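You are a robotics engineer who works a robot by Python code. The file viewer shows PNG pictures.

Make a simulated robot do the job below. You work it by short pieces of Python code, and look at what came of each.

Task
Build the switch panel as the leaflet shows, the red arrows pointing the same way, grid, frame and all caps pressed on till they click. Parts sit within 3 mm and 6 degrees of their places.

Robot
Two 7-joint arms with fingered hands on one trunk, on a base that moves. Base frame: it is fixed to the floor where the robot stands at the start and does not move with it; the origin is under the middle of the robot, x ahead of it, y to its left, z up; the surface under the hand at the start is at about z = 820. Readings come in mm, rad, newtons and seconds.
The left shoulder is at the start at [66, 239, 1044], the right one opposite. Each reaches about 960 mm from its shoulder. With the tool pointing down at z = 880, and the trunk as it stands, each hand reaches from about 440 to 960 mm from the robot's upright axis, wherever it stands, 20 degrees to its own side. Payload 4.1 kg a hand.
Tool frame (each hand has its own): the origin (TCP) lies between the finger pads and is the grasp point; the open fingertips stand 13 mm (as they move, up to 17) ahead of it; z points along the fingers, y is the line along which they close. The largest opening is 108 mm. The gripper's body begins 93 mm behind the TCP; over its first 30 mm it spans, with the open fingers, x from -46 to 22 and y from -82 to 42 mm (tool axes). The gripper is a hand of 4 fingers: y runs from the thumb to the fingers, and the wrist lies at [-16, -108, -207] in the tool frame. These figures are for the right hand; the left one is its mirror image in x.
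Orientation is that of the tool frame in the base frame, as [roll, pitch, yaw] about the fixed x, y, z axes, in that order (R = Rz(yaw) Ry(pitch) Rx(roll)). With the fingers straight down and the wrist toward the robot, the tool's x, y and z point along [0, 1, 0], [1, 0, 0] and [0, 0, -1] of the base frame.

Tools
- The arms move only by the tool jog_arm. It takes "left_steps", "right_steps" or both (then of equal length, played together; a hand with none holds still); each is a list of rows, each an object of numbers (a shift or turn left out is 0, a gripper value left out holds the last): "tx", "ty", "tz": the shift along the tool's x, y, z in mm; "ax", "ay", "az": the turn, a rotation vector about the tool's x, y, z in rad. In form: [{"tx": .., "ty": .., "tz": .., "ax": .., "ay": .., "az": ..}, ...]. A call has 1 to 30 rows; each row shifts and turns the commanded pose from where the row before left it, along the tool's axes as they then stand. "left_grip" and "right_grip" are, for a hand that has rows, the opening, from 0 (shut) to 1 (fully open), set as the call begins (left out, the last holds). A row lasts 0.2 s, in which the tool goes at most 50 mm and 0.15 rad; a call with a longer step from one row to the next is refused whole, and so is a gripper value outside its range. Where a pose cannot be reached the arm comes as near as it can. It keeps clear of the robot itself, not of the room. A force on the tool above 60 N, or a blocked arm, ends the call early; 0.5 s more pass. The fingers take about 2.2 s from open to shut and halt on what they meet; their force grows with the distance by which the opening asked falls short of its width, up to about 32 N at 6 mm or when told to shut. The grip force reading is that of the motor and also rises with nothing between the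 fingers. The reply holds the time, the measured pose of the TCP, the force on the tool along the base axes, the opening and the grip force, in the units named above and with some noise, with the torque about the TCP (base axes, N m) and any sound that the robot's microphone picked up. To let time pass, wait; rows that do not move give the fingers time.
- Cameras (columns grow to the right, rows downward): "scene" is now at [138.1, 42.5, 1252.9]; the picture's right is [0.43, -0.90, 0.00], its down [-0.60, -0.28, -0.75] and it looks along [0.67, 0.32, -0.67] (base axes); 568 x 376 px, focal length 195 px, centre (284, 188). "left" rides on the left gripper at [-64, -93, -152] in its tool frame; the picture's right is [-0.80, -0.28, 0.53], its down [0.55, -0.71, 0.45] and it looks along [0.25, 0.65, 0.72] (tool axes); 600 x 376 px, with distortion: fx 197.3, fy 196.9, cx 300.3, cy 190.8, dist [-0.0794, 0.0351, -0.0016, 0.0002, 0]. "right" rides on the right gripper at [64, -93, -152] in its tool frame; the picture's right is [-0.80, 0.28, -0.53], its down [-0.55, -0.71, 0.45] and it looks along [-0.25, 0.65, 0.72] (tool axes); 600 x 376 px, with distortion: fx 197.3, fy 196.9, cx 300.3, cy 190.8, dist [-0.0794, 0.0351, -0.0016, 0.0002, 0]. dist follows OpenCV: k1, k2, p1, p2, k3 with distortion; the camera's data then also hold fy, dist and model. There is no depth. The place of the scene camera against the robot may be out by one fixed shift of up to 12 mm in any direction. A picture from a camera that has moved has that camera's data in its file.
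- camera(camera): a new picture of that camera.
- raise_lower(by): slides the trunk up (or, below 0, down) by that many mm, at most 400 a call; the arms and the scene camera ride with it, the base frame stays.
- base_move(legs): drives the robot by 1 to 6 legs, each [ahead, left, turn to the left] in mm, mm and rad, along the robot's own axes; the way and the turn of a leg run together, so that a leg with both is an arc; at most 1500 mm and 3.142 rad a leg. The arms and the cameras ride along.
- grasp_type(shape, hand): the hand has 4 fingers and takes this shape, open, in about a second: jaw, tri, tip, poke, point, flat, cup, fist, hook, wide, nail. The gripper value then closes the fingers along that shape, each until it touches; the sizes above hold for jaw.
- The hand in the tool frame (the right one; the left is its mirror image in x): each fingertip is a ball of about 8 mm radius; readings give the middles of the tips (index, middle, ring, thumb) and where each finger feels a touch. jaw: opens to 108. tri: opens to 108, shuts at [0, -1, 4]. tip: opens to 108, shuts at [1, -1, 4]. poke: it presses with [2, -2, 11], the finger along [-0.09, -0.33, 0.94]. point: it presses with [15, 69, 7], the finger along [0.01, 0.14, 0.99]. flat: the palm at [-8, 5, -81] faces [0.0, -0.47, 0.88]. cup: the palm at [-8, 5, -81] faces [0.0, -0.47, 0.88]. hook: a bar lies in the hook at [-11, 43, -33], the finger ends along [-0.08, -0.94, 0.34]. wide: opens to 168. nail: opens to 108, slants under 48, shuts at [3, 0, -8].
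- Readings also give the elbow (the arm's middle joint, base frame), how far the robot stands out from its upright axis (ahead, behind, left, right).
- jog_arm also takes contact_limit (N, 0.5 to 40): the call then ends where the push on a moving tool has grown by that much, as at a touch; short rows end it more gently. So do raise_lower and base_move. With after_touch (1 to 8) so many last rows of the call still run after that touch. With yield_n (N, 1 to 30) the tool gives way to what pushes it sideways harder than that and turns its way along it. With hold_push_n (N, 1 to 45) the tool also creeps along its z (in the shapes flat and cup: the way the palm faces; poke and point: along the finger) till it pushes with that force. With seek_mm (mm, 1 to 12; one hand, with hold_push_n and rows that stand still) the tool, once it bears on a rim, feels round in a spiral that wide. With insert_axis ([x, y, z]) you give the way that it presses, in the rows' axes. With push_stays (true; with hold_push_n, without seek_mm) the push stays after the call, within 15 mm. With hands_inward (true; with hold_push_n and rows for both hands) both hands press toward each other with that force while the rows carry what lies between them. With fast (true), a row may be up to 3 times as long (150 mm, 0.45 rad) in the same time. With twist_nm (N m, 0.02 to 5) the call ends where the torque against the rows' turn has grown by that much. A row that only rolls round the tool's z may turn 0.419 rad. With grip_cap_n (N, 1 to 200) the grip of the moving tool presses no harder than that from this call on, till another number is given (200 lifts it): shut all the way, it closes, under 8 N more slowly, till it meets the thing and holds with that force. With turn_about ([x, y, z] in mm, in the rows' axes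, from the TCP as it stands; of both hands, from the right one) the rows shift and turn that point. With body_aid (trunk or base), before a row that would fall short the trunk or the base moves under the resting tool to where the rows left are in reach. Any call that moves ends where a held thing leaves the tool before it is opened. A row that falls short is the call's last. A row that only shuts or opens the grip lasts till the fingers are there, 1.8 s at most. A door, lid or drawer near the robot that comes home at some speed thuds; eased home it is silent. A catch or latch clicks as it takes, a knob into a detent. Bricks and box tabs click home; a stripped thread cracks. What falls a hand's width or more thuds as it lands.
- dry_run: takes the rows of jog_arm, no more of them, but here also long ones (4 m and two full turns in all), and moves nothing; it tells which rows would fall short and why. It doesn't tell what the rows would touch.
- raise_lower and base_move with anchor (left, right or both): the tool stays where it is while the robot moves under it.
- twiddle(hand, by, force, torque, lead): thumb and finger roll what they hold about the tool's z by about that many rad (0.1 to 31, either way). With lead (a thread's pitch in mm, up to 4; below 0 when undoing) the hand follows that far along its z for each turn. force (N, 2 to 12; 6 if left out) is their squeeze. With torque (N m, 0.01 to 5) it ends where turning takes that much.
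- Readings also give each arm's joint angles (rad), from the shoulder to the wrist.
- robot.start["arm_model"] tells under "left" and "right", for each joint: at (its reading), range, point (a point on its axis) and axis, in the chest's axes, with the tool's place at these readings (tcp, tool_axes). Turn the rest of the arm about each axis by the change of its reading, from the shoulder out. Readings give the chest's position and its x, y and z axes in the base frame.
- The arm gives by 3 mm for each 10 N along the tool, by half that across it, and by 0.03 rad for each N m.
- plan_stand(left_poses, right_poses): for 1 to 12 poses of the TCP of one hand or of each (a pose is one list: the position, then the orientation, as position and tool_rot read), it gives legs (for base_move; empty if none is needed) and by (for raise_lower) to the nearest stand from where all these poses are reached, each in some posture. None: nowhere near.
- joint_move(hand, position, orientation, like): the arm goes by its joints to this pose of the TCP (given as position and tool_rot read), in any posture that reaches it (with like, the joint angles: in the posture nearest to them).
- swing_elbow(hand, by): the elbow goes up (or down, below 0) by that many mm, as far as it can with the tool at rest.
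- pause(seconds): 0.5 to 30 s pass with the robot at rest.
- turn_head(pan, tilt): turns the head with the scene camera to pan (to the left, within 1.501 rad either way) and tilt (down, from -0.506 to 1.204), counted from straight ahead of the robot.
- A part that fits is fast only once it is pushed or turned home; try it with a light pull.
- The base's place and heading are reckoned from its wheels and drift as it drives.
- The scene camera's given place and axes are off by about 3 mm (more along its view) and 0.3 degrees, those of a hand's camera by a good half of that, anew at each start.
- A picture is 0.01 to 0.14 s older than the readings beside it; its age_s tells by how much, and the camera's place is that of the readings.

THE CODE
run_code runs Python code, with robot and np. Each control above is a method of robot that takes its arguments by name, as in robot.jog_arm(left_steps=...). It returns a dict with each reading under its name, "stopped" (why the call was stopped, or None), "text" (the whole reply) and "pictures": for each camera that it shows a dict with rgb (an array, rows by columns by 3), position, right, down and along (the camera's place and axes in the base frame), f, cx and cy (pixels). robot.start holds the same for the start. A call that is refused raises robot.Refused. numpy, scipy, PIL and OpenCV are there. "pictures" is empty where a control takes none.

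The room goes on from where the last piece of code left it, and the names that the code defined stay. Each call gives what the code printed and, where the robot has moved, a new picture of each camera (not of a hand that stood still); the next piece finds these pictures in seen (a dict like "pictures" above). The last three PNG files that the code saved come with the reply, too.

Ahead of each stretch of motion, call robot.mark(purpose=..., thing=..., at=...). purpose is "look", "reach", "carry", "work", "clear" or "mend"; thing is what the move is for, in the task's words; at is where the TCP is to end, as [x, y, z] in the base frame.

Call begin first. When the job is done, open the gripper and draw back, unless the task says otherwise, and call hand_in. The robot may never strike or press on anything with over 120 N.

Request:
begin()

```text
The code runs in /workdir/runs/start0.
time_s: 0.0
left_position: [382.4, 543.8, 1139.1]
left_tool_rot: [-3.141, 0.0, 1.571]
left_wrist_force: [-0.7, 0.2, -0.8]
left_ft_torque: [0.01, 0.02, 0.0]
left_gripper_width: 107.6
left_gripper_force: 0.1
left_shape: jaw
left_fingertips: [[-9.1, 60.9, 2.8], [10.1, 62.3, 3.9], [28.4, 61.0, 0.5], [7.0, -61.4, 2.4]]
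left_joint angles: [-0.183, 1.595, 1.141, 2.047, 1.768, -1.827, 0.487]
left_elbow: [62.9, 621.3, 1079.9]
right_position: [667.6, 94.7, 1064.8]
right_tool_rot: [-3.139, -0.001, 1.571]
right_wrist_force: [-0.4, 0.1, -0.4]
right_ft_torque: [-0.04, 0.02, -0.02]
right_gripper_width: 107.6
right_gripper_force: 0.2
right_shape: jaw
right_fingertips: [[8.6, 61.1, 4.2], [-9.9, 61.8, 3.2], [-27.6, 61.7, 0.5], [-7.3, -60.9, 1.1]]
right_joint angles: [1.95, 0.506, -1.269, 1.183, -1.782, 1.485, -2.04]
right_elbow: [440.7, -234.3, 1228.4]
trunk travel left (down, up): [-550.0, 390.0]
robot x, y, heading: [0.4, -0.7, 0.0]
stands out: [749.0, 289.0, 694.0, 313.0]
chest position: [4.4, 2.2, 1043.0]
chest axes: [[1.0, 0.0, -0.0033], [0.0, 1.0, -0.0024], [0.0033, 0.0024, 1.0]]
head pan, tilt: [0.44, 0.726]
at 0 s; pictures: scene, right, left
```

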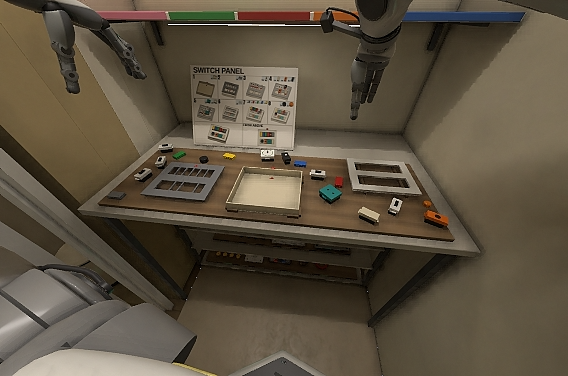

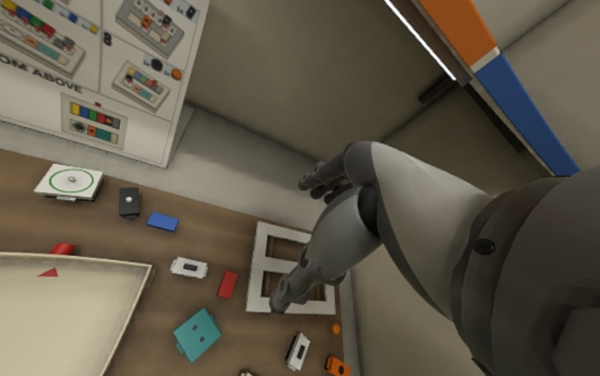

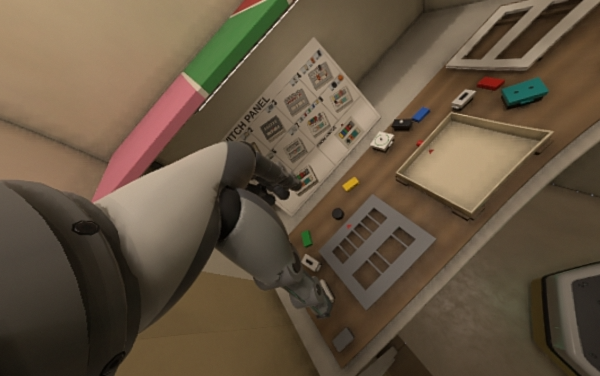

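```python
from PIL import Image
import cv2, json
print(robot.start.keys())
print(robot.start['text'] if 'text' in robot.start else '')
for k,p in robot.start['pictures'].items():
    print(k,{a:(b if a!='rgb' else b.shape) for a,b in p.items()})
print(robot.start['arm_model'])
def up(p,box=None,s=3,name='a.png'):
    im=p['rgb'] if isinstance(p,dict) else p
    if box: im=im[box[1]:box[3],box[0]:box[2]]
    im=cv2.resize(im,None,fx=s,fy=s,interpolation=cv2.INTER_CUBIC)
    Image.fromarray(im).save(name)
P=robot.start['pictures']
up(P['scene'],(80,50,480,260),4,'a.png')
up(P['scene'],(180,55,310,165),9,'b.png')
up(P['left'],(200,0,600,376),3,'c.png')
```

```text
dict_keys(['stopped', 'text', 'time_s', 'left_position', 'left_tool_rot', 'left_wrist_force', 'left_ft_torque', 'left_gripper_width', 'left_gripper_force', 'left_shape', 'left_fingertips', 'left_joint angles', 'left_elbow', 'right_position', 'right_tool_rot', 'right_wrist_force', 'right_ft_torque', 'right_gripper_width', 'right_gripper_force', 'right_shape', 'right_fingertips', 'right_joint angles', 'right_elbow', 'trunk travel left (down, up)', 'robot x, y, heading', 'stands out', 'chest position', 'chest axes', 'head pan, tilt', 'pictures', 'arm_model'])
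time_s: 0.0
left_position: [382.4, 543.8, 1139.1]
left_tool_rot: [-3.141, 0.0, 1.571]
left_wrist_force: [-0.7, 0.2, -0.8]
left_ft_torque: [0.01, 0.02, 0.0]
left_gripper_width: 107.6
left_gripper_force: 0.1
left_shape: jaw
left_fingertips: [[-9.1, 60.9, 2.8], [10.1, 62.3, 3.9], [28.4, 61.0, 0.5], [7.0, -61.4, 2.4]]
left_joint angles: [-0.183, 1.595, 1.141, 2.047, 1.768, -1.827, 0.487]
left_elbow: [62.9, 621.3, 1079.9]
right_position: [667.6, 94.7, 1064.8]
right_tool_rot: [-3.139, -0.001, 1.571]
right_wrist_force: [-0.4, 0.1, -0.4]
right_ft_torque: [-0.04, 0.02, -0.02]
right_gripper_width: 107.6
right_gripper_force: 0.2
right_shape: jaw
right_fingertips: [[8.6, 61.1, 4.2], [-9.9, 61.8, 3.2], [-27.6, 61.7, 0.5], [-7.3, -60.9, 1.1]]
right_joint angles: [1.95, 0.506, -1.269, 1.183, -1.782, 1.485, -2.04]
right_elbow: [440.7, -234.3, 1228.4]
trunk travel left (down, up): [-550.0, 390.0]
robot x, y, heading: [0.4, -0.7, 0.0]
stands out: [749.0, 289.0, 694.0, 313.0]
chest position: [4.4, 2.2, 1043.0]
chest axes: [[1.0, 0.0, -0.0033], [0.0, 1.0, -0.0024], [0.0033, 0.0024, 1.0]]
head pan, tilt: [0.44, 0.726]
scene {'position': array([ 138.1,   42.5, 1252.9]), 'right': array([ 4.259e-01, -9.048e-01,  8.000e-04]), 'down': array([-0.6031, -0.2845, -0.7452]), 'along': array([ 0.6744,  0.3169, -0.6669]), 'f': 195.4, 'cx': 284.0, 'cy': 188.0, 'age_s': 0.028, 'rgb': (376, 568, 3)}
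right {'position': array([ 575.7,  159.5, 1215.8]), 'right': array([ 0.2835, -0.7972,  0.533 ]), 'down': array([-0.7057, -0.5498, -0.447 ]), 'along': array([ 0.6494, -0.2494, -0.7184]), 'f': 197.3, 'cx': 300.3, 'cy': 190.8, 'fy': 196.9, 'dist': array([-0.0794,  0.0351, -0.0016,  0.0002,  0.    ]), 'model': 'radial', 'age_s': 0.038, 'rgb': (376, 600, 3)}
left {'position': array([ 289.9,  480.8, 1291.4]), 'right': array([-0.2828, -0.7983, -0.5318]), 'down': array([-0.7061,  0.5485, -0.4479]), 'along': array([ 0.6492,  0.2488, -0.7188]), 'f': 197.3, 'cx': 300.3, 'cy': 190.8, 'fy': 196.9, 'dist': array([-0.0794,  0.0351, -0.0016,  0.0002,  0.    ]), 'model': 'radial', 'age_s': 0.036, 'rgb': (376, 600, 3)}
{'left': {'at': [-0.18326, 1.59488, 1.14179, 2.04779, 1.76749, -1.82806, 0.4873], 'range': [[-1.15192, 2.96706], [-0.40143, 2.56563], [-2.56563, 2.56563], [0.03491, 2.51327], [-2.86234, 2.86234], [-2.00713, 2.00713], [-3.00197, 3.00197]], 'point': [[66.6, 163.2, 0.9], [62.6, 236.7, 1.4], [56.9, 351.3, 4.9], [61.4, 619.0, 39.1], [123.7, 598.8, 127.8], [266.0, 554.1, 307.8], [299.3, 554.3, 264.1]], 'axis': [[0.001, -0.9546, -0.2978], [0.9838, 0.0543, -0.1707], [0.0498, -0.9983, -0.0306], [0.8231, 0.0583, -0.565], [-0.5255, 0.4557, -0.7185], [-0.3723, -0.8825, -0.2875], [-0.6062, -0.0033, 0.7953]], 'slides': [False, False, False, False, False, False, False], 'tcp': [375.3, 538.7, 101.4], 'tool_axes': [[-0.0002, 1.0, 0.0041], [1.0, 0.0001, 0.0055], [0.0055, 0.0041, -1.0]]}, 'right': {'at': [1.94971, 0.50597, -1.26885, 1.18281, -1.78128, 1.48615, -2.04029], 'range': [[-1.15192, 2.96706], [-0.40143, 2.56563], [-2.56563, 2.56563], [0.03491, 2.51327], [-2.86234, 2.86234], [-2.00713, 2.00713], [-3.00197, 3.00197]], 'point': [[66.6, -168.1, 0.1], [86.7, -233.0, 28.5], [191.0, -243.3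, 75.5], [436.6, -235.8, 187.0], [505.6, -156.5, 220.4], [551.2, 72.5, 232.4], [584.6, 72.7, 188.6]], 'axis': [[-0.001, -0.956, 0.2932], [0.3729, -0.2724, -0.887], [0.9081, -0.0893, 0.4092], [-0.4127, -0.0247, 0.9105], [0.4095, 0.8879, 0.2097], [-0.7094, 0.4544, -0.5387], [0.6062, 0.0035, -0.7953]], 'slides': [False, False, False, False, False, False, False], 'tcp': [660.6, 89.6, 26.1], 'tool_axes': [[-0.0003, 1.0, 0.0042], [1.0, 0.0003, 0.0055], [0.0055, 0.0042, -1.0]]}}
at 0 s; pictures: a.png, b.png, c.png
```

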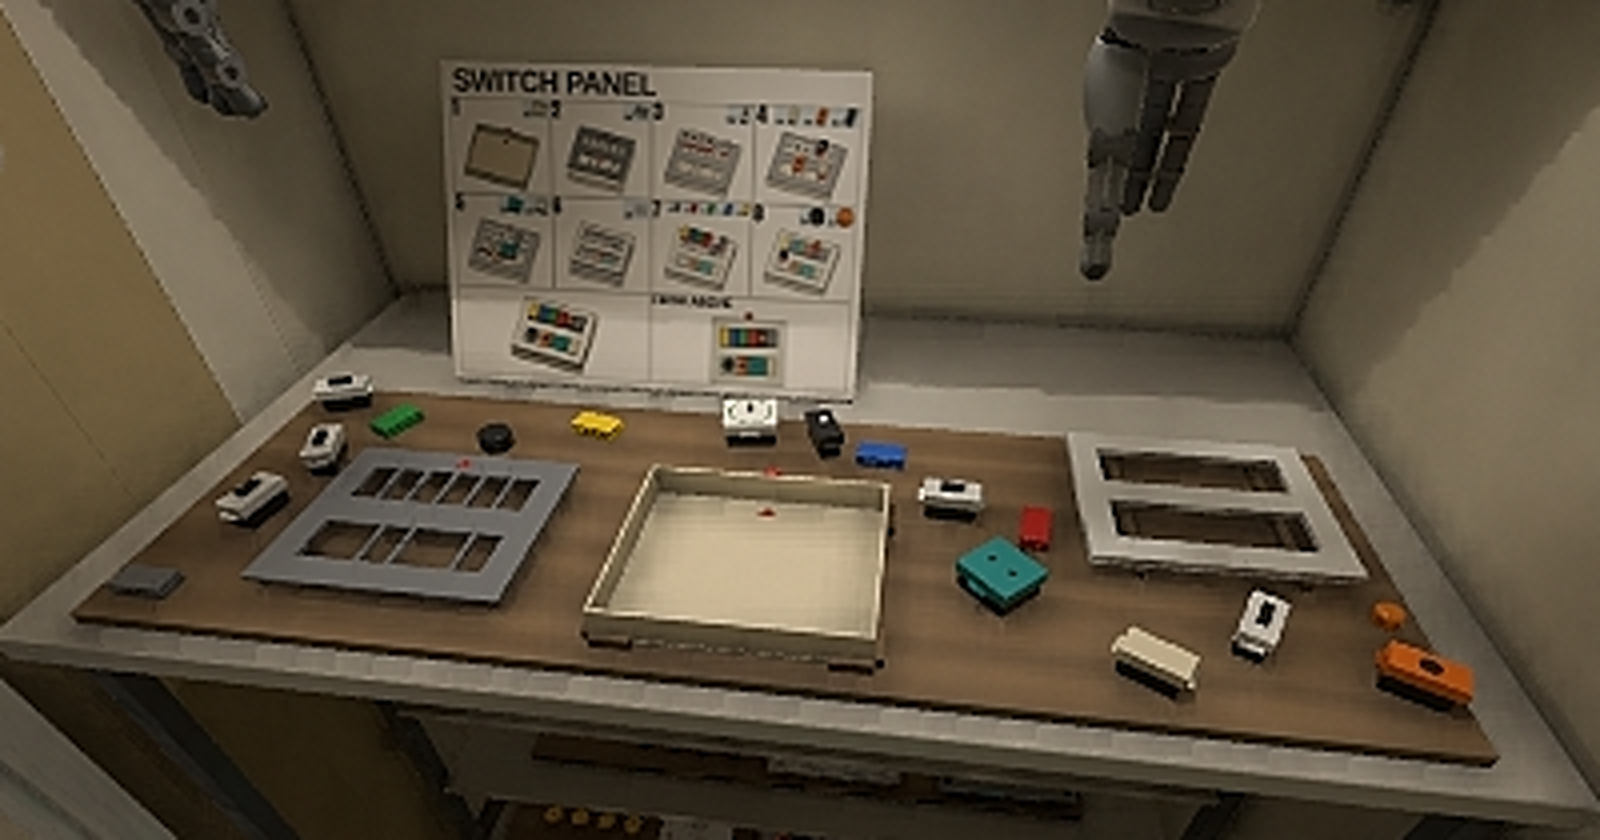

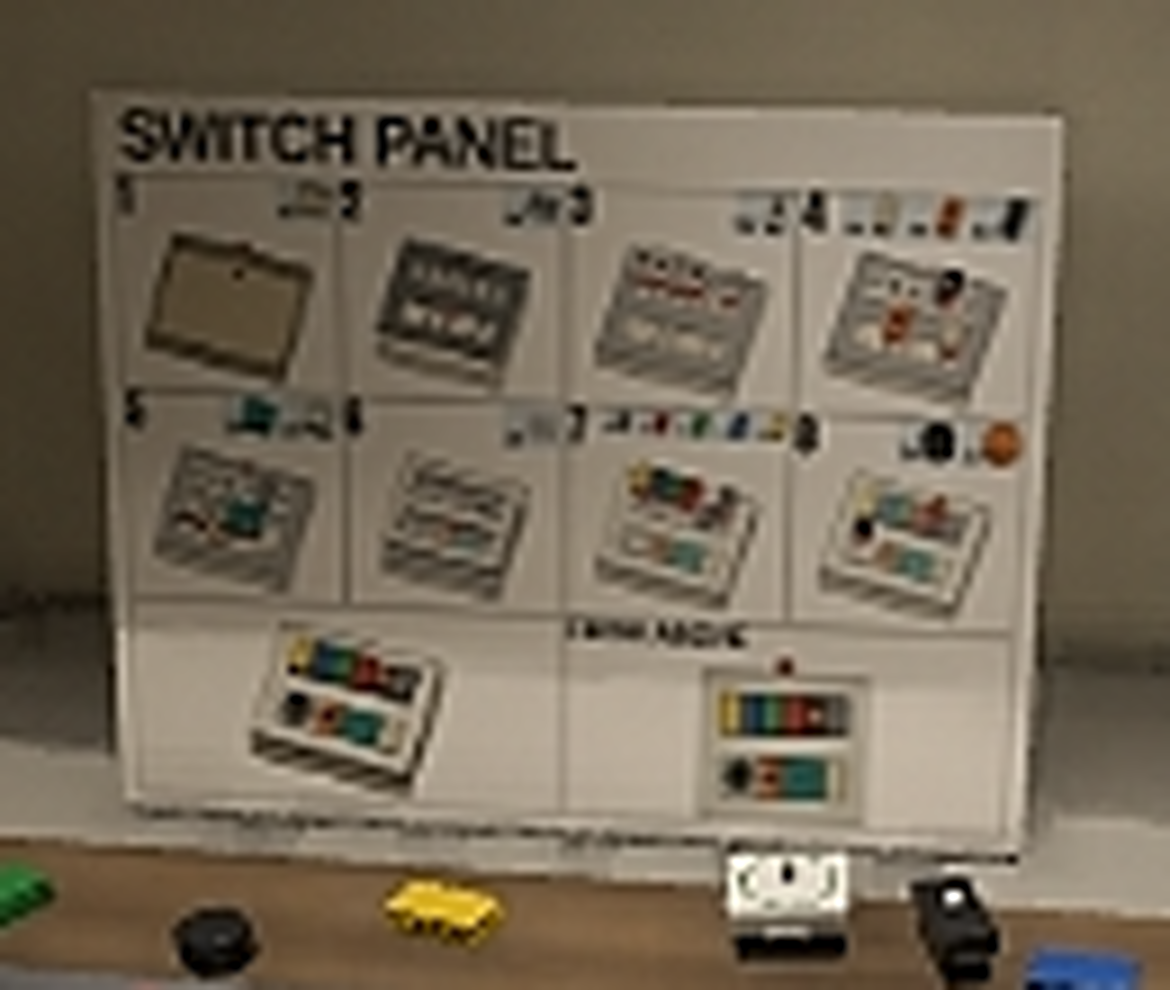

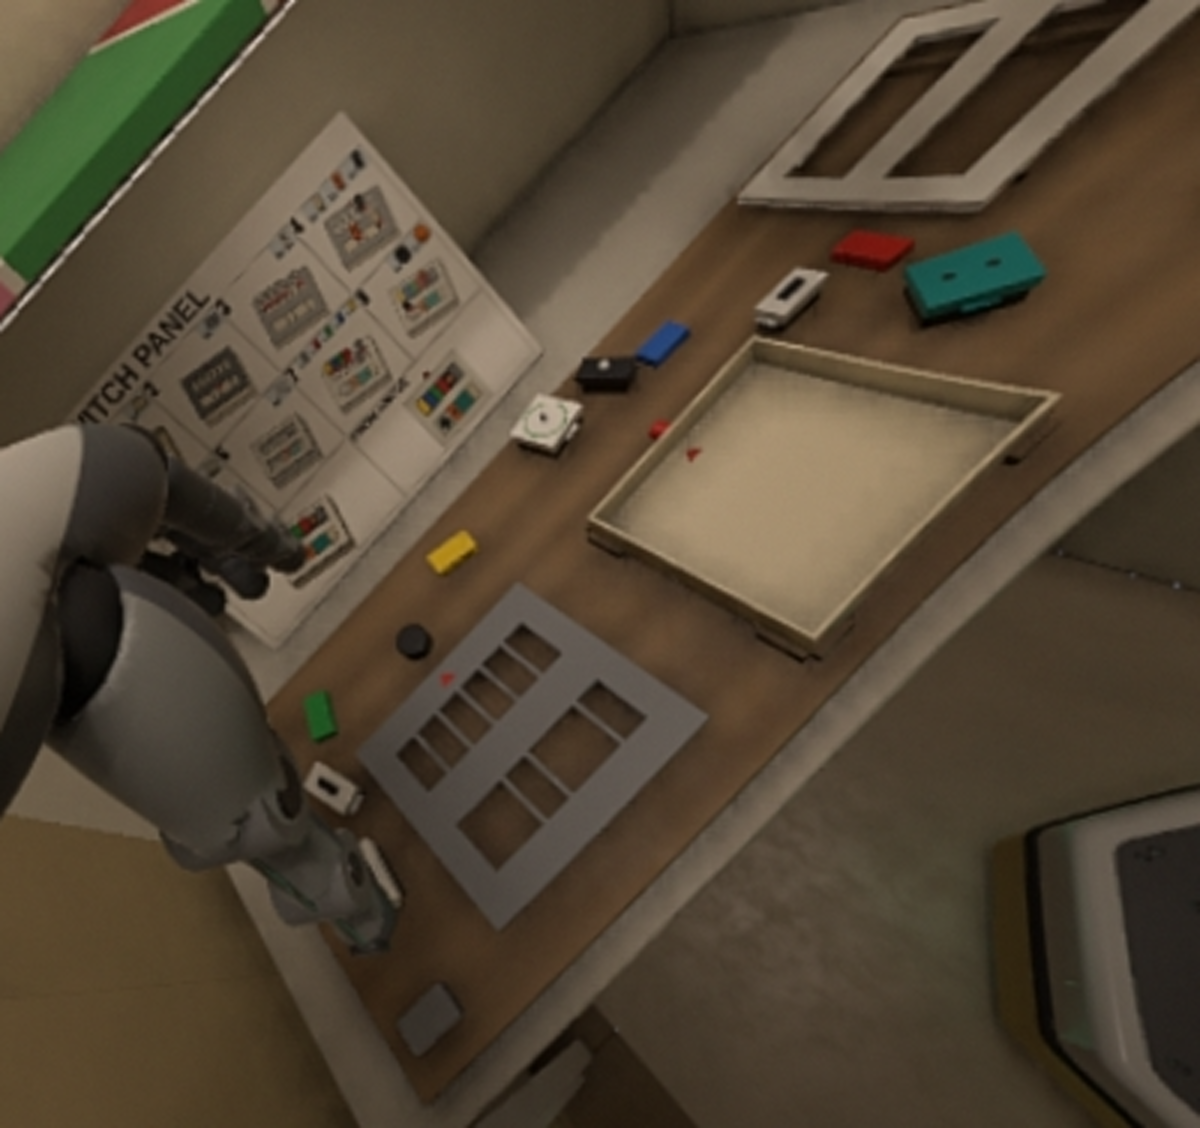

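```python
from scipy.spatial.transform import Rotation as Rot
from scipy.optimize import least_squares
np.set_printoptions(precision=2,suppress=True,linewidth=150)
def camR(p): return np.array([p['right'],p['down'],p['along']],float)
def Kd(p):
    K=np.array([[p['f'],0,p['cx']],[0,p.get('fy',p['f']),p['cy']],[0,0,1.]])
    d=np.array(p['dist'],float) if 'dist' in p else np.zeros(5)
    return K,d
def proj(p,X):
    X=np.asarray(X,float); sh=X.shape[:-1]
    c=(X.reshape(-1,3)-p['position'])@camR(p).T
    K,d=Kd(p)
    z=np.maximum(c[:,2],1e-3)
    x=c[:,0]/z;y=c[:,1]/z;r2=x*x+y*y
    k=1+d[0]*r2+d[1]*r2*r2+d[4]*r2**3
    xd=x*k+2*d[2]*x*y+d[3]*(r2+2*x*x); yd=y*k+d[2]*(r2+2*y*y)+2*d[3]*x*y
    return np.stack([K[0,0]*xd+K[0,2],K[1,1]*yd+K[1,2]],-1).reshape(sh+(2,))
def ray(p,uv):
    K,d=Kd(p)
    uv=np.asarray(uv,float).reshape(-1,1,2)
    n=cv2.undistortPointsIter(uv,K,d,None,None,(cv2.TERM_CRITERIA_COUNT|cv2.TERM_CRITERIA_EPS,100,1e-9)).reshape(-1,2)
    v=np.c_[n,np.ones(len(n))]@camR(p)
    return v/np.linalg.norm(v,axis=1,keepdims=True)
def onz(p,uv,z):
    v=ray(p,uv); t=(z-p['position'][2])/v[:,2]
    return p['position']+v*t[:,None]
def tri(obs):
    A=np.zeros((3,3));b=np.zeros(3)
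    for p,uv in obs:
        v=ray(p,uv)[0];M=np.eye(3)-np.outer(v,v);A+=M;b+=M@p['position']
    X=np.linalg.solve(A,b)
    return X,[np.linalg.norm(proj(p,X)-uv) for p,uv in obs]
def snap(cam,n=8):
    ps=[robot.camera(camera=cam)['pictures'][cam] for i in range(n)]
    p=dict(ps[-1]); p['rgb']=np.mean([q['rgb'].astype(np.float32) for q in ps],0)
    for k in ['position','right','down','along']: p[k]=np.mean([q[k] for q in ps],0)
    p['rgbf']=p['rgb']; p['rgb']=np.clip(p['rgb']+.5,0,255).astype(np.uint8)
    return p
def rect(p,o,ex,ey,w,h,s):
    # picture of plane: origin o (top-left), ex to right, ey down, w,h mm, s px/mm
    u=(np.arange(int(w*s))+.5)/s; v=(np.arange(int(h*s))+.5)/s
    X=np.asarray(o,float)+u[None,:,None]*np.asarray(ex,float)+v[:,None,None]*np.asarray(ey,float)
    uv=proj(p,X).astype(np.float32)
    return cv2.remap(p['rgb'],uv[...,0],uv[...,1],cv2.INTER_CUBIC)
def save(im,name): Image.fromarray(np.clip(im,0,255).astype(np.uint8)).save(name)
S0=snap('scene');L0=snap('left');R0=snap('right')
r=robot.camera(camera='scene'); print(r['text'])
print(S0['position'],L0['position'],R0['position'])
ims=[rect(p,[950,850,820],[0,-1,0],[-1,0,0],1250,750,1.2) for p in (S0,L0,R0)]
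for im,n in zip(ims,'abc'): save(im*1.3,n+'.png')
```

```text
taken
[ 138.1   42.5 1252.9] [ 289.9  480.8 1291.4] [ 575.7  159.5 1215.8]
at 0 s; pictures: a.png, b.png, c.png
```

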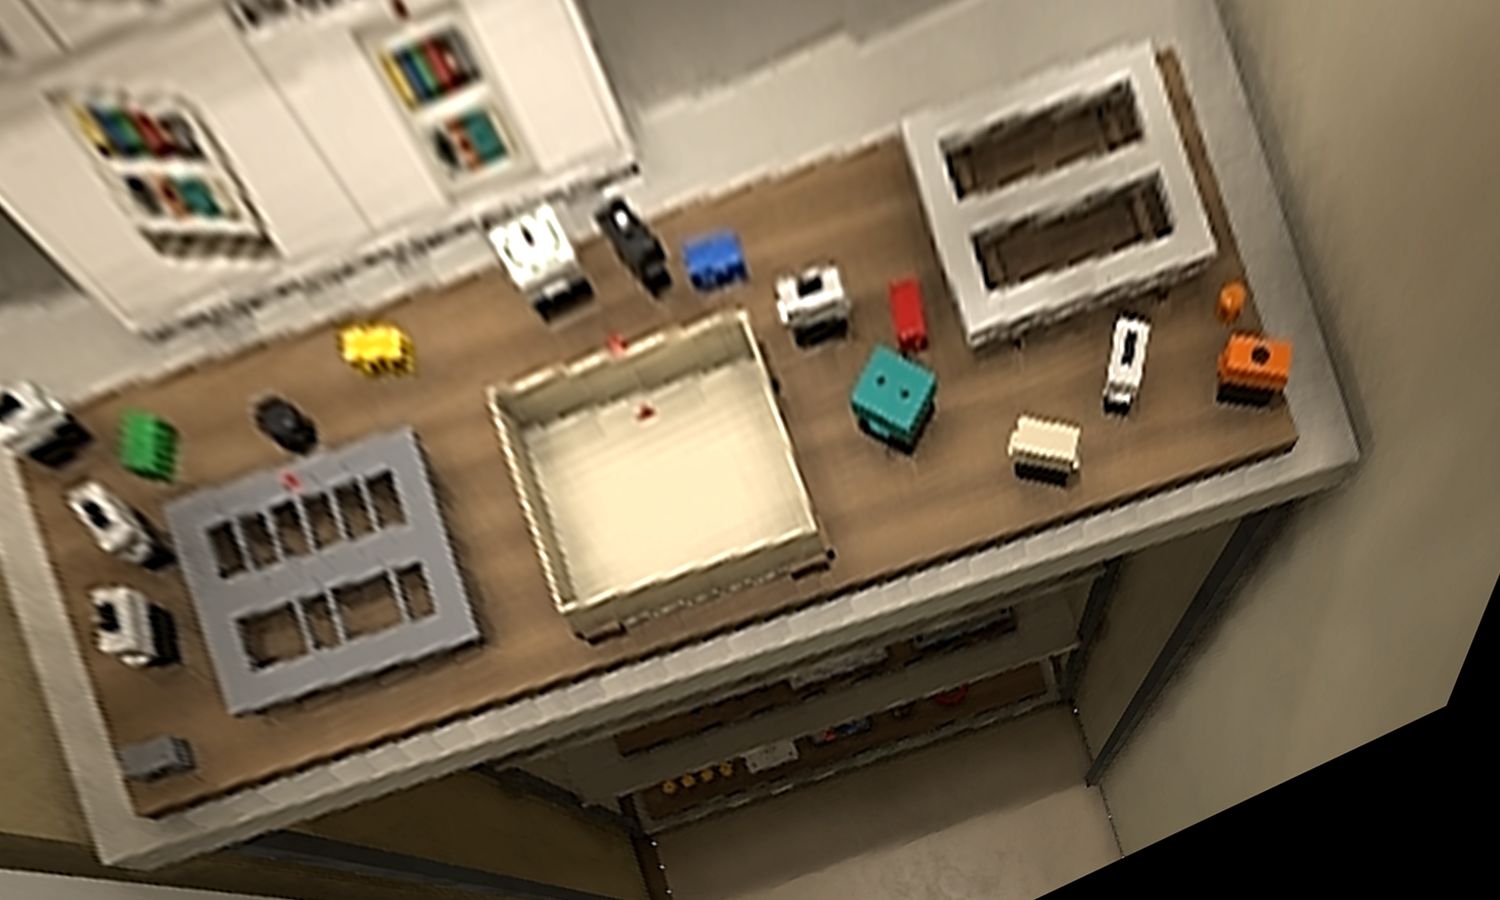

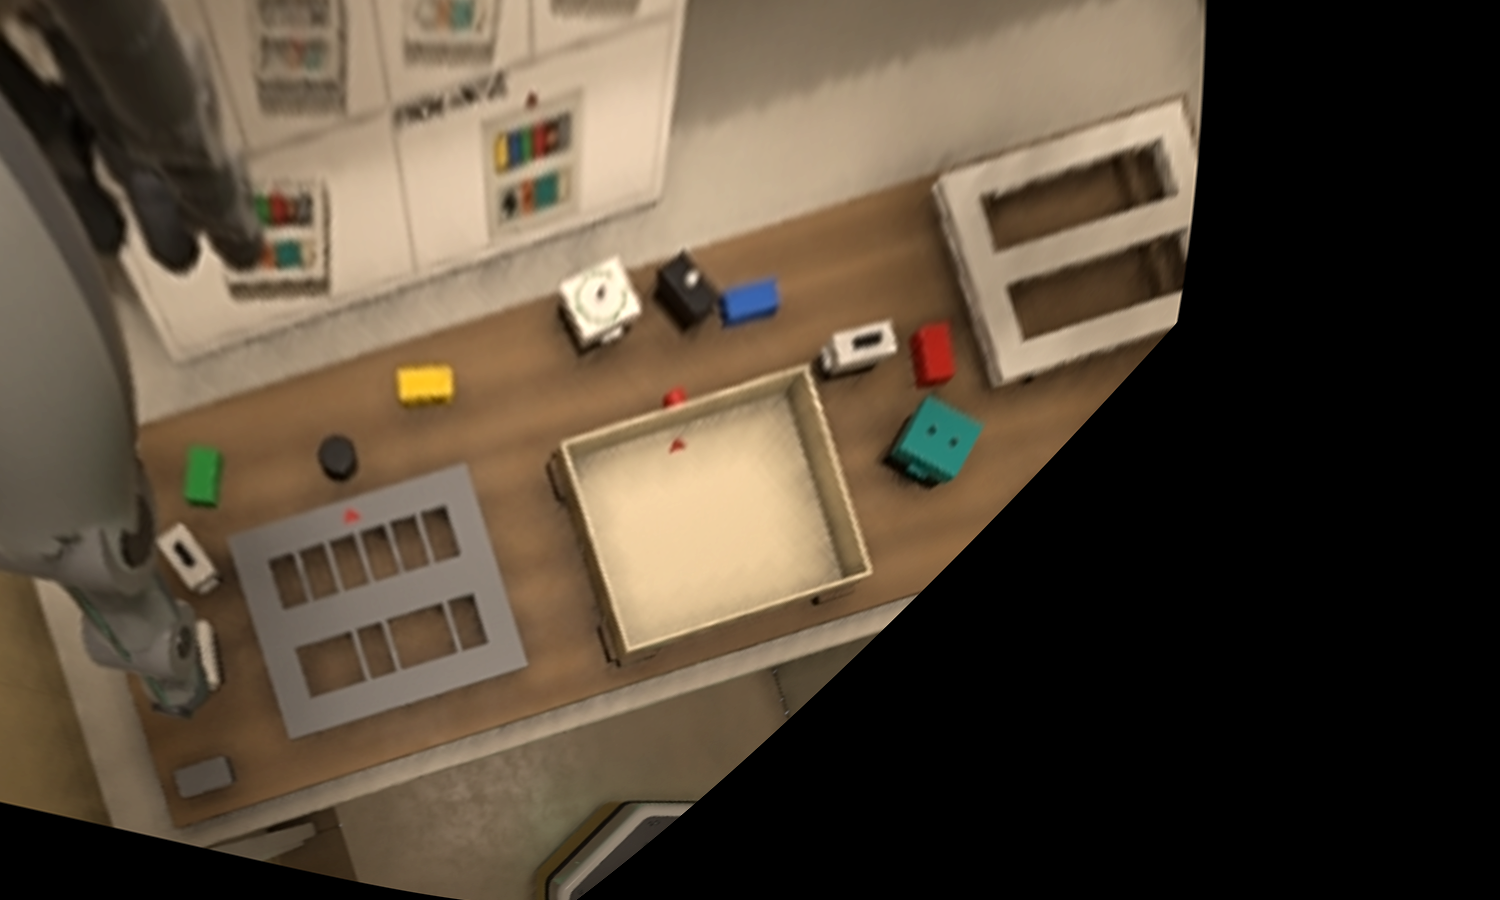

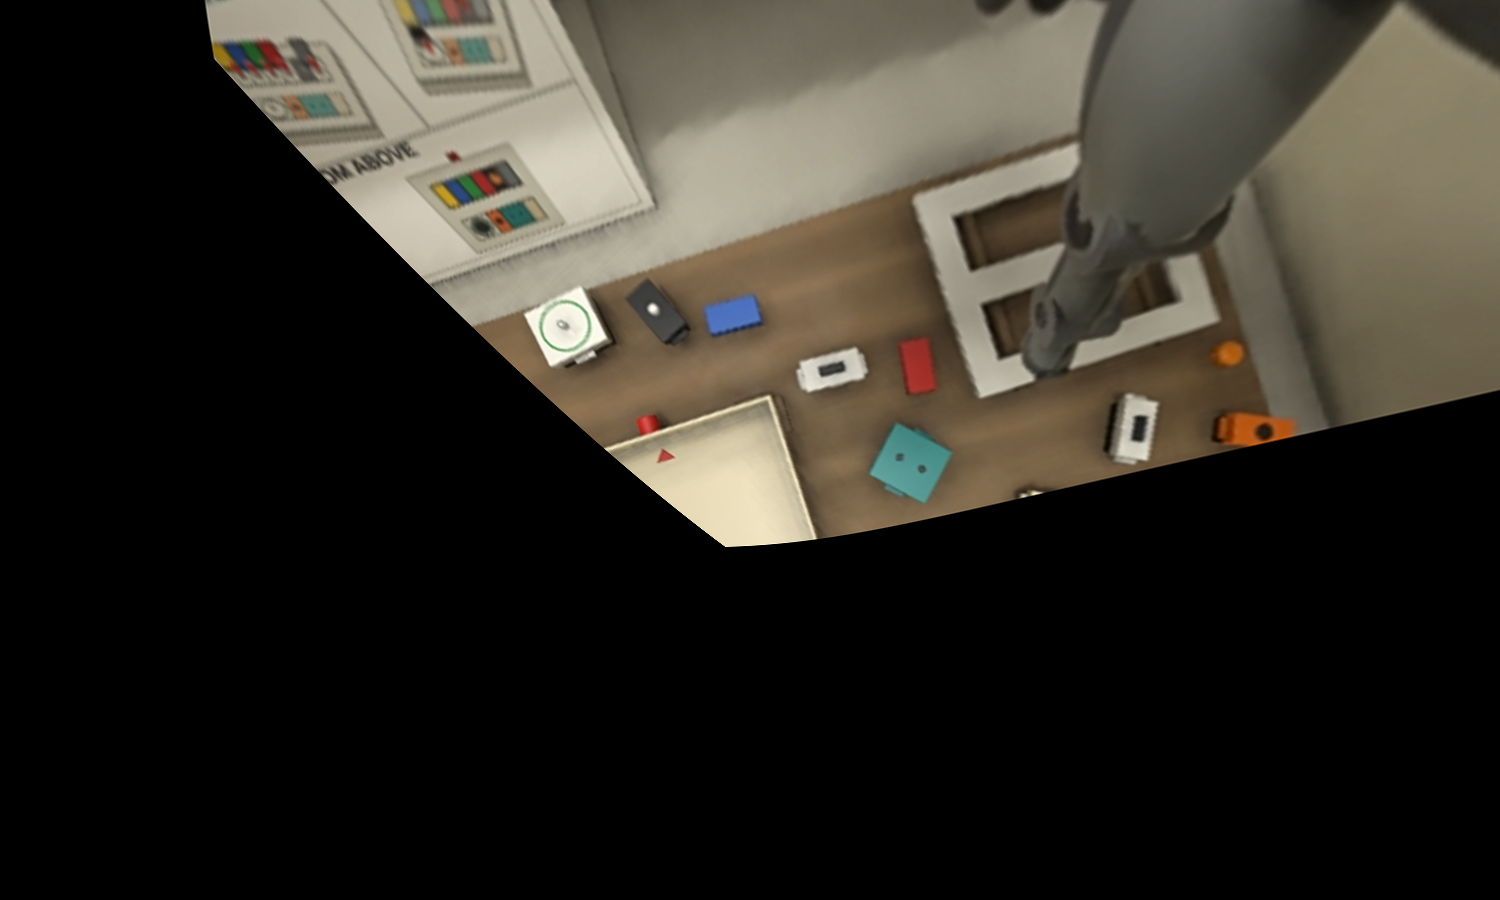

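```python
def upg(p,box,s,name,step=10,gain=1.3):
    im=p['rgb'][box[1]:box[3],box[0]:box[2]].astype(np.float32)*gain
    im=cv2.resize(im,None,fx=s,fy=s,interpolation=cv2.INTER_CUBIC)
    im=np.clip(im,0,255).astype(np.uint8).copy()
    if step:
      for x in range((box[0]+step-1)//step*step,box[2],step):
        X=int((x-box[0]+.5)*s); cv2.line(im,(X,0),(X,8),(0,255,255),1)
        if x%(2*step)==0: cv2.putText(im,str(x),(X-12,22),0,.45,(0,255,255),1)
      for y in range((box[1]+step-1)//step*step,box[3],step):
        Y=int((y-box[1]+.5)*s); cv2.line(im,(0,Y),(8,Y),(0,255,255),1)
        if y%(2*step)==0: cv2.putText(im,str(y),(10,Y+4),0,.45,(0,255,255),1)
    Image.fromarray(im).save(name)
upg(R0,(0,0,220,180),6,'a.png')
upg(R0,(0,140,360,376),4,'b.png')
upg(L0,(340,0,600,230),5,'c.png')
```

```text
at 0 s; pictures: a.png, b.png, c.png
```

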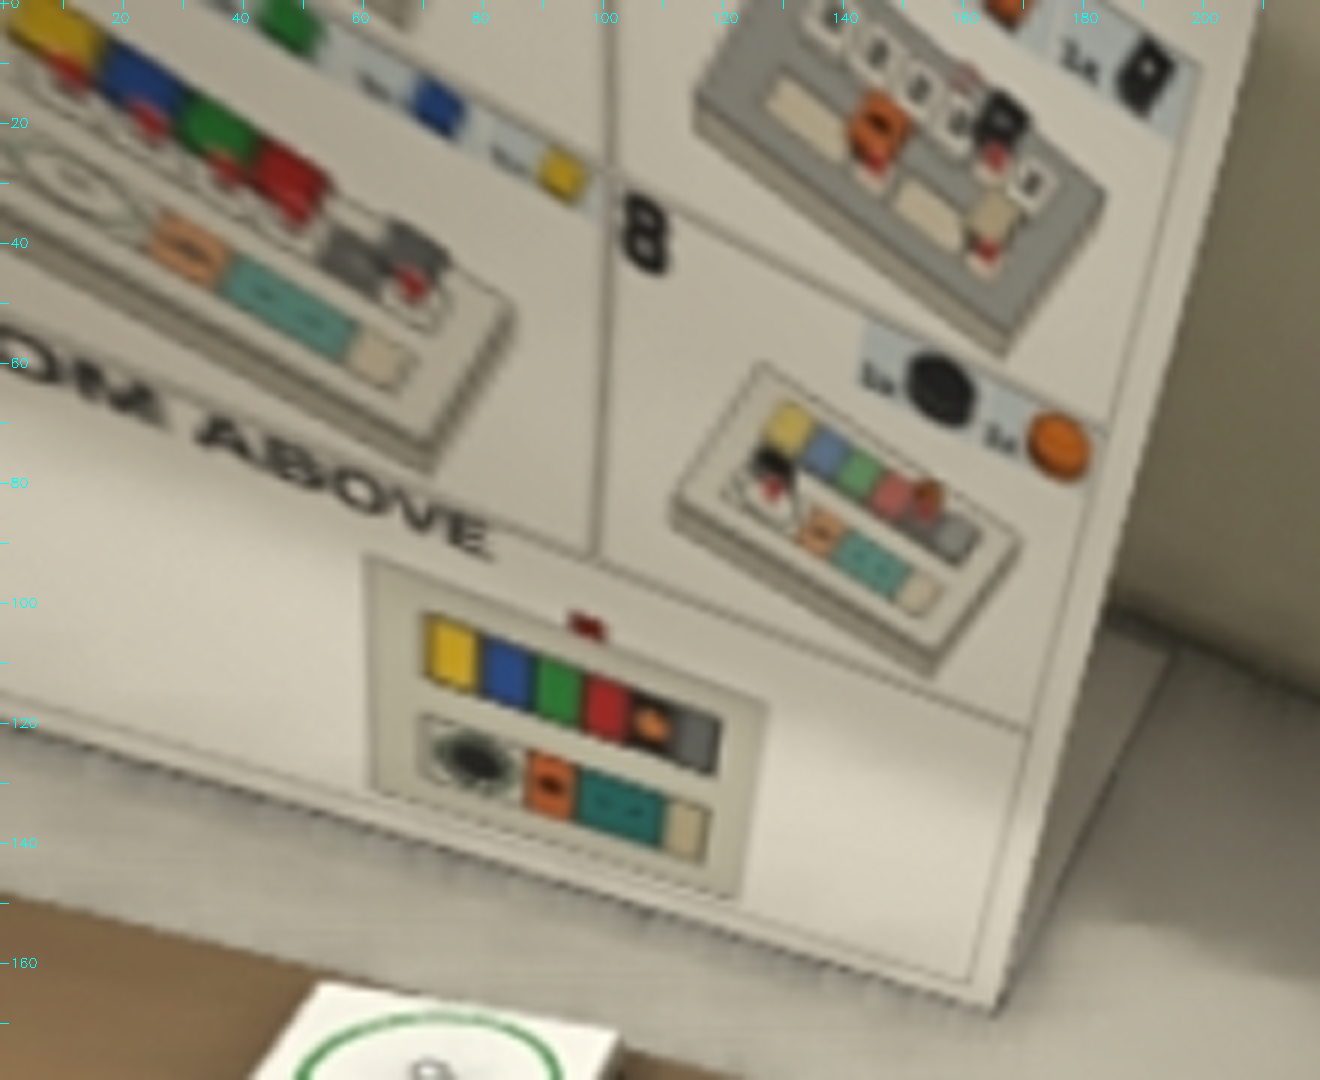

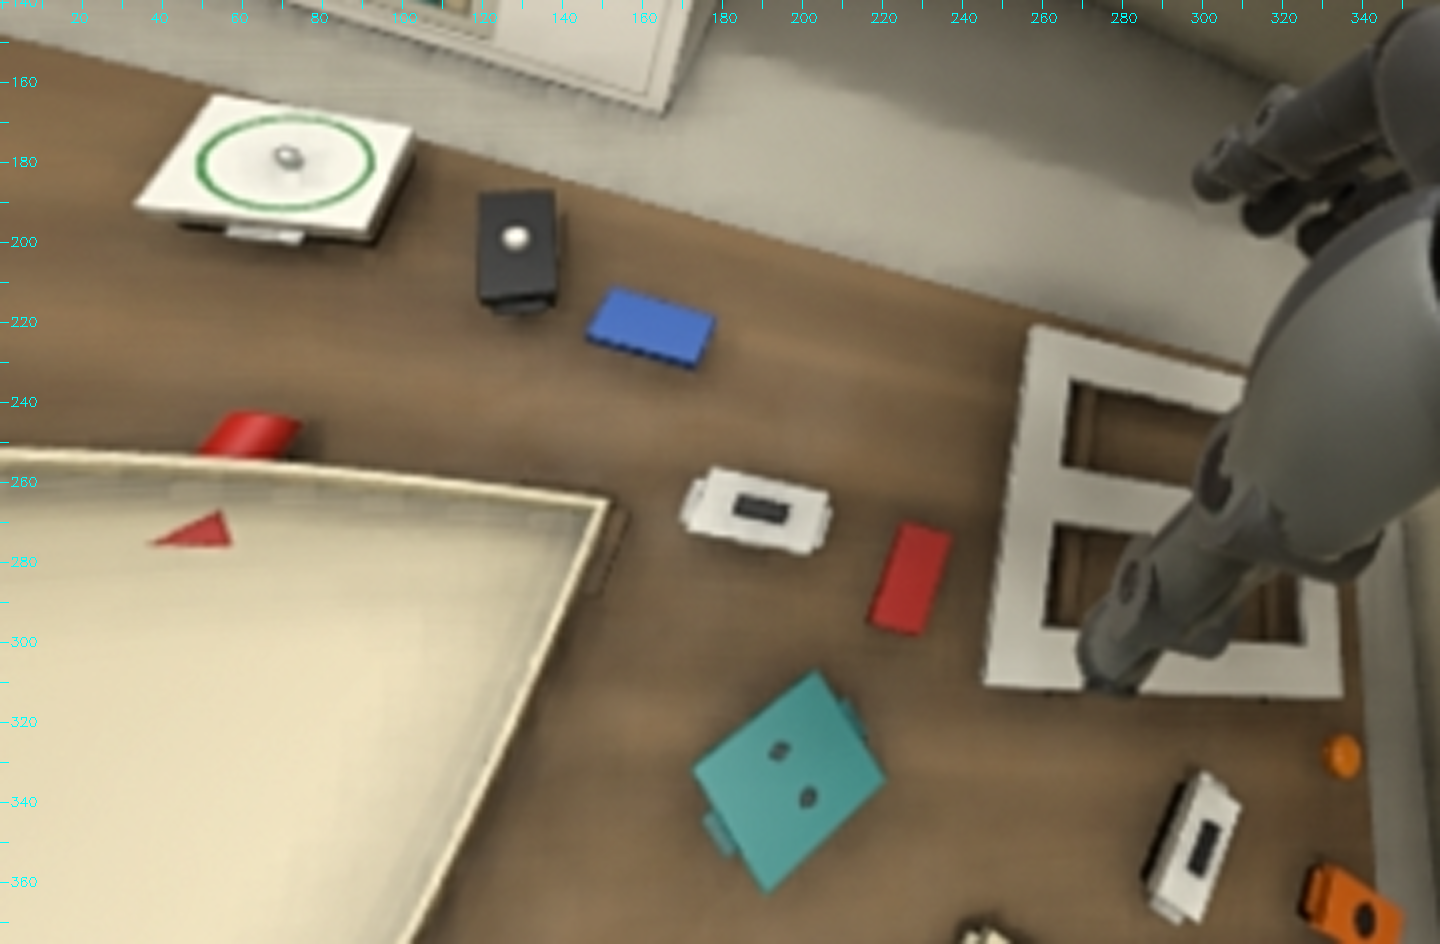

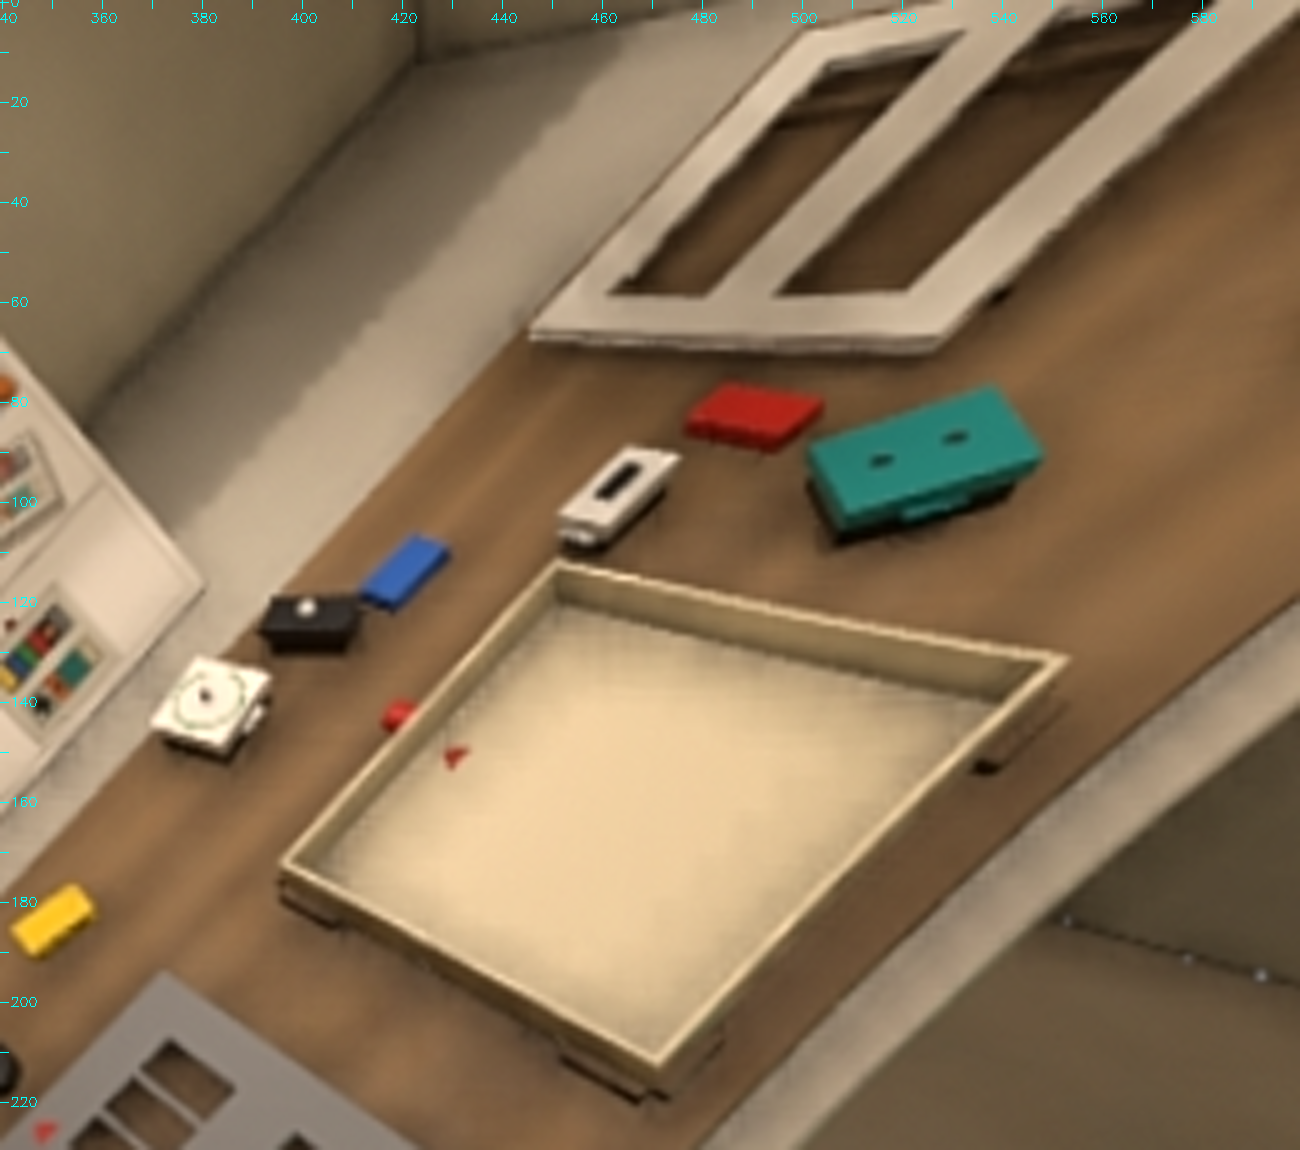

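```python
pts={'trayFR':((151.75,264.0),(450.5,111.7)),'frameFL':((257.25,220.5),(445.3,65.5)),'frameNL':((245.5,311),(527.1,66.9)),
'teal1':((194.5,327.25),(515.7,91.7)),'teal2':((201.75,338.75),(530.5,87.1)),'arrow':((49.5,272.75),(430.5,150.9)),
'bstud':((128.5,198.75),(400.7,121.1)),'dstud':((71.5,178.75),(380.5,138.5)),'leafBR':((165.5,168.25),(380.5,116.7))}
T0={}
for k,(a,b) in pts.items():
    X,e=tri([(R0,a),(L0,b)]);T0[k]=X;print(k,X,np.round(e,2),proj(S0,X))
upg(S0,(80,130,280,240),7,'a.png')
upg(S0,(270,130,470,250),7,'b.png')
upg(L0,(210,20,470,376),4,'c.png')
```

```text
trayFR [616.55 203.49 859.19] [0.41 0.28] [301.75 175.42]
frameFL [768.78  95.2  850.82] [0.46 0.38] [344.7  161.66]
frameNL [614.35  41.04 845.93] [0.51 0.66] [351.26 193.43]
teal1 [569.02 104.9  855.7 ] [0.66 0.66] [327.05 194.23]
teal2 [560.21  87.95 855.22] [0.67 0.74] [331.9  197.99]
arrow [569.78 291.46 833.71] [0.04 0.01] [271.44 182.35]
bstud [681.04 291.14 860.23] [0.29 0.18] [285.65 158.81]
dstud [669.71 359.69 860.24] [0.79 0.43] [267.49 155.95]
leafBR [776.91 302.22 824.24] [0.64 0.41] [292.98 153.83]
at 0 s; pictures: a.png, b.png, c.png
```

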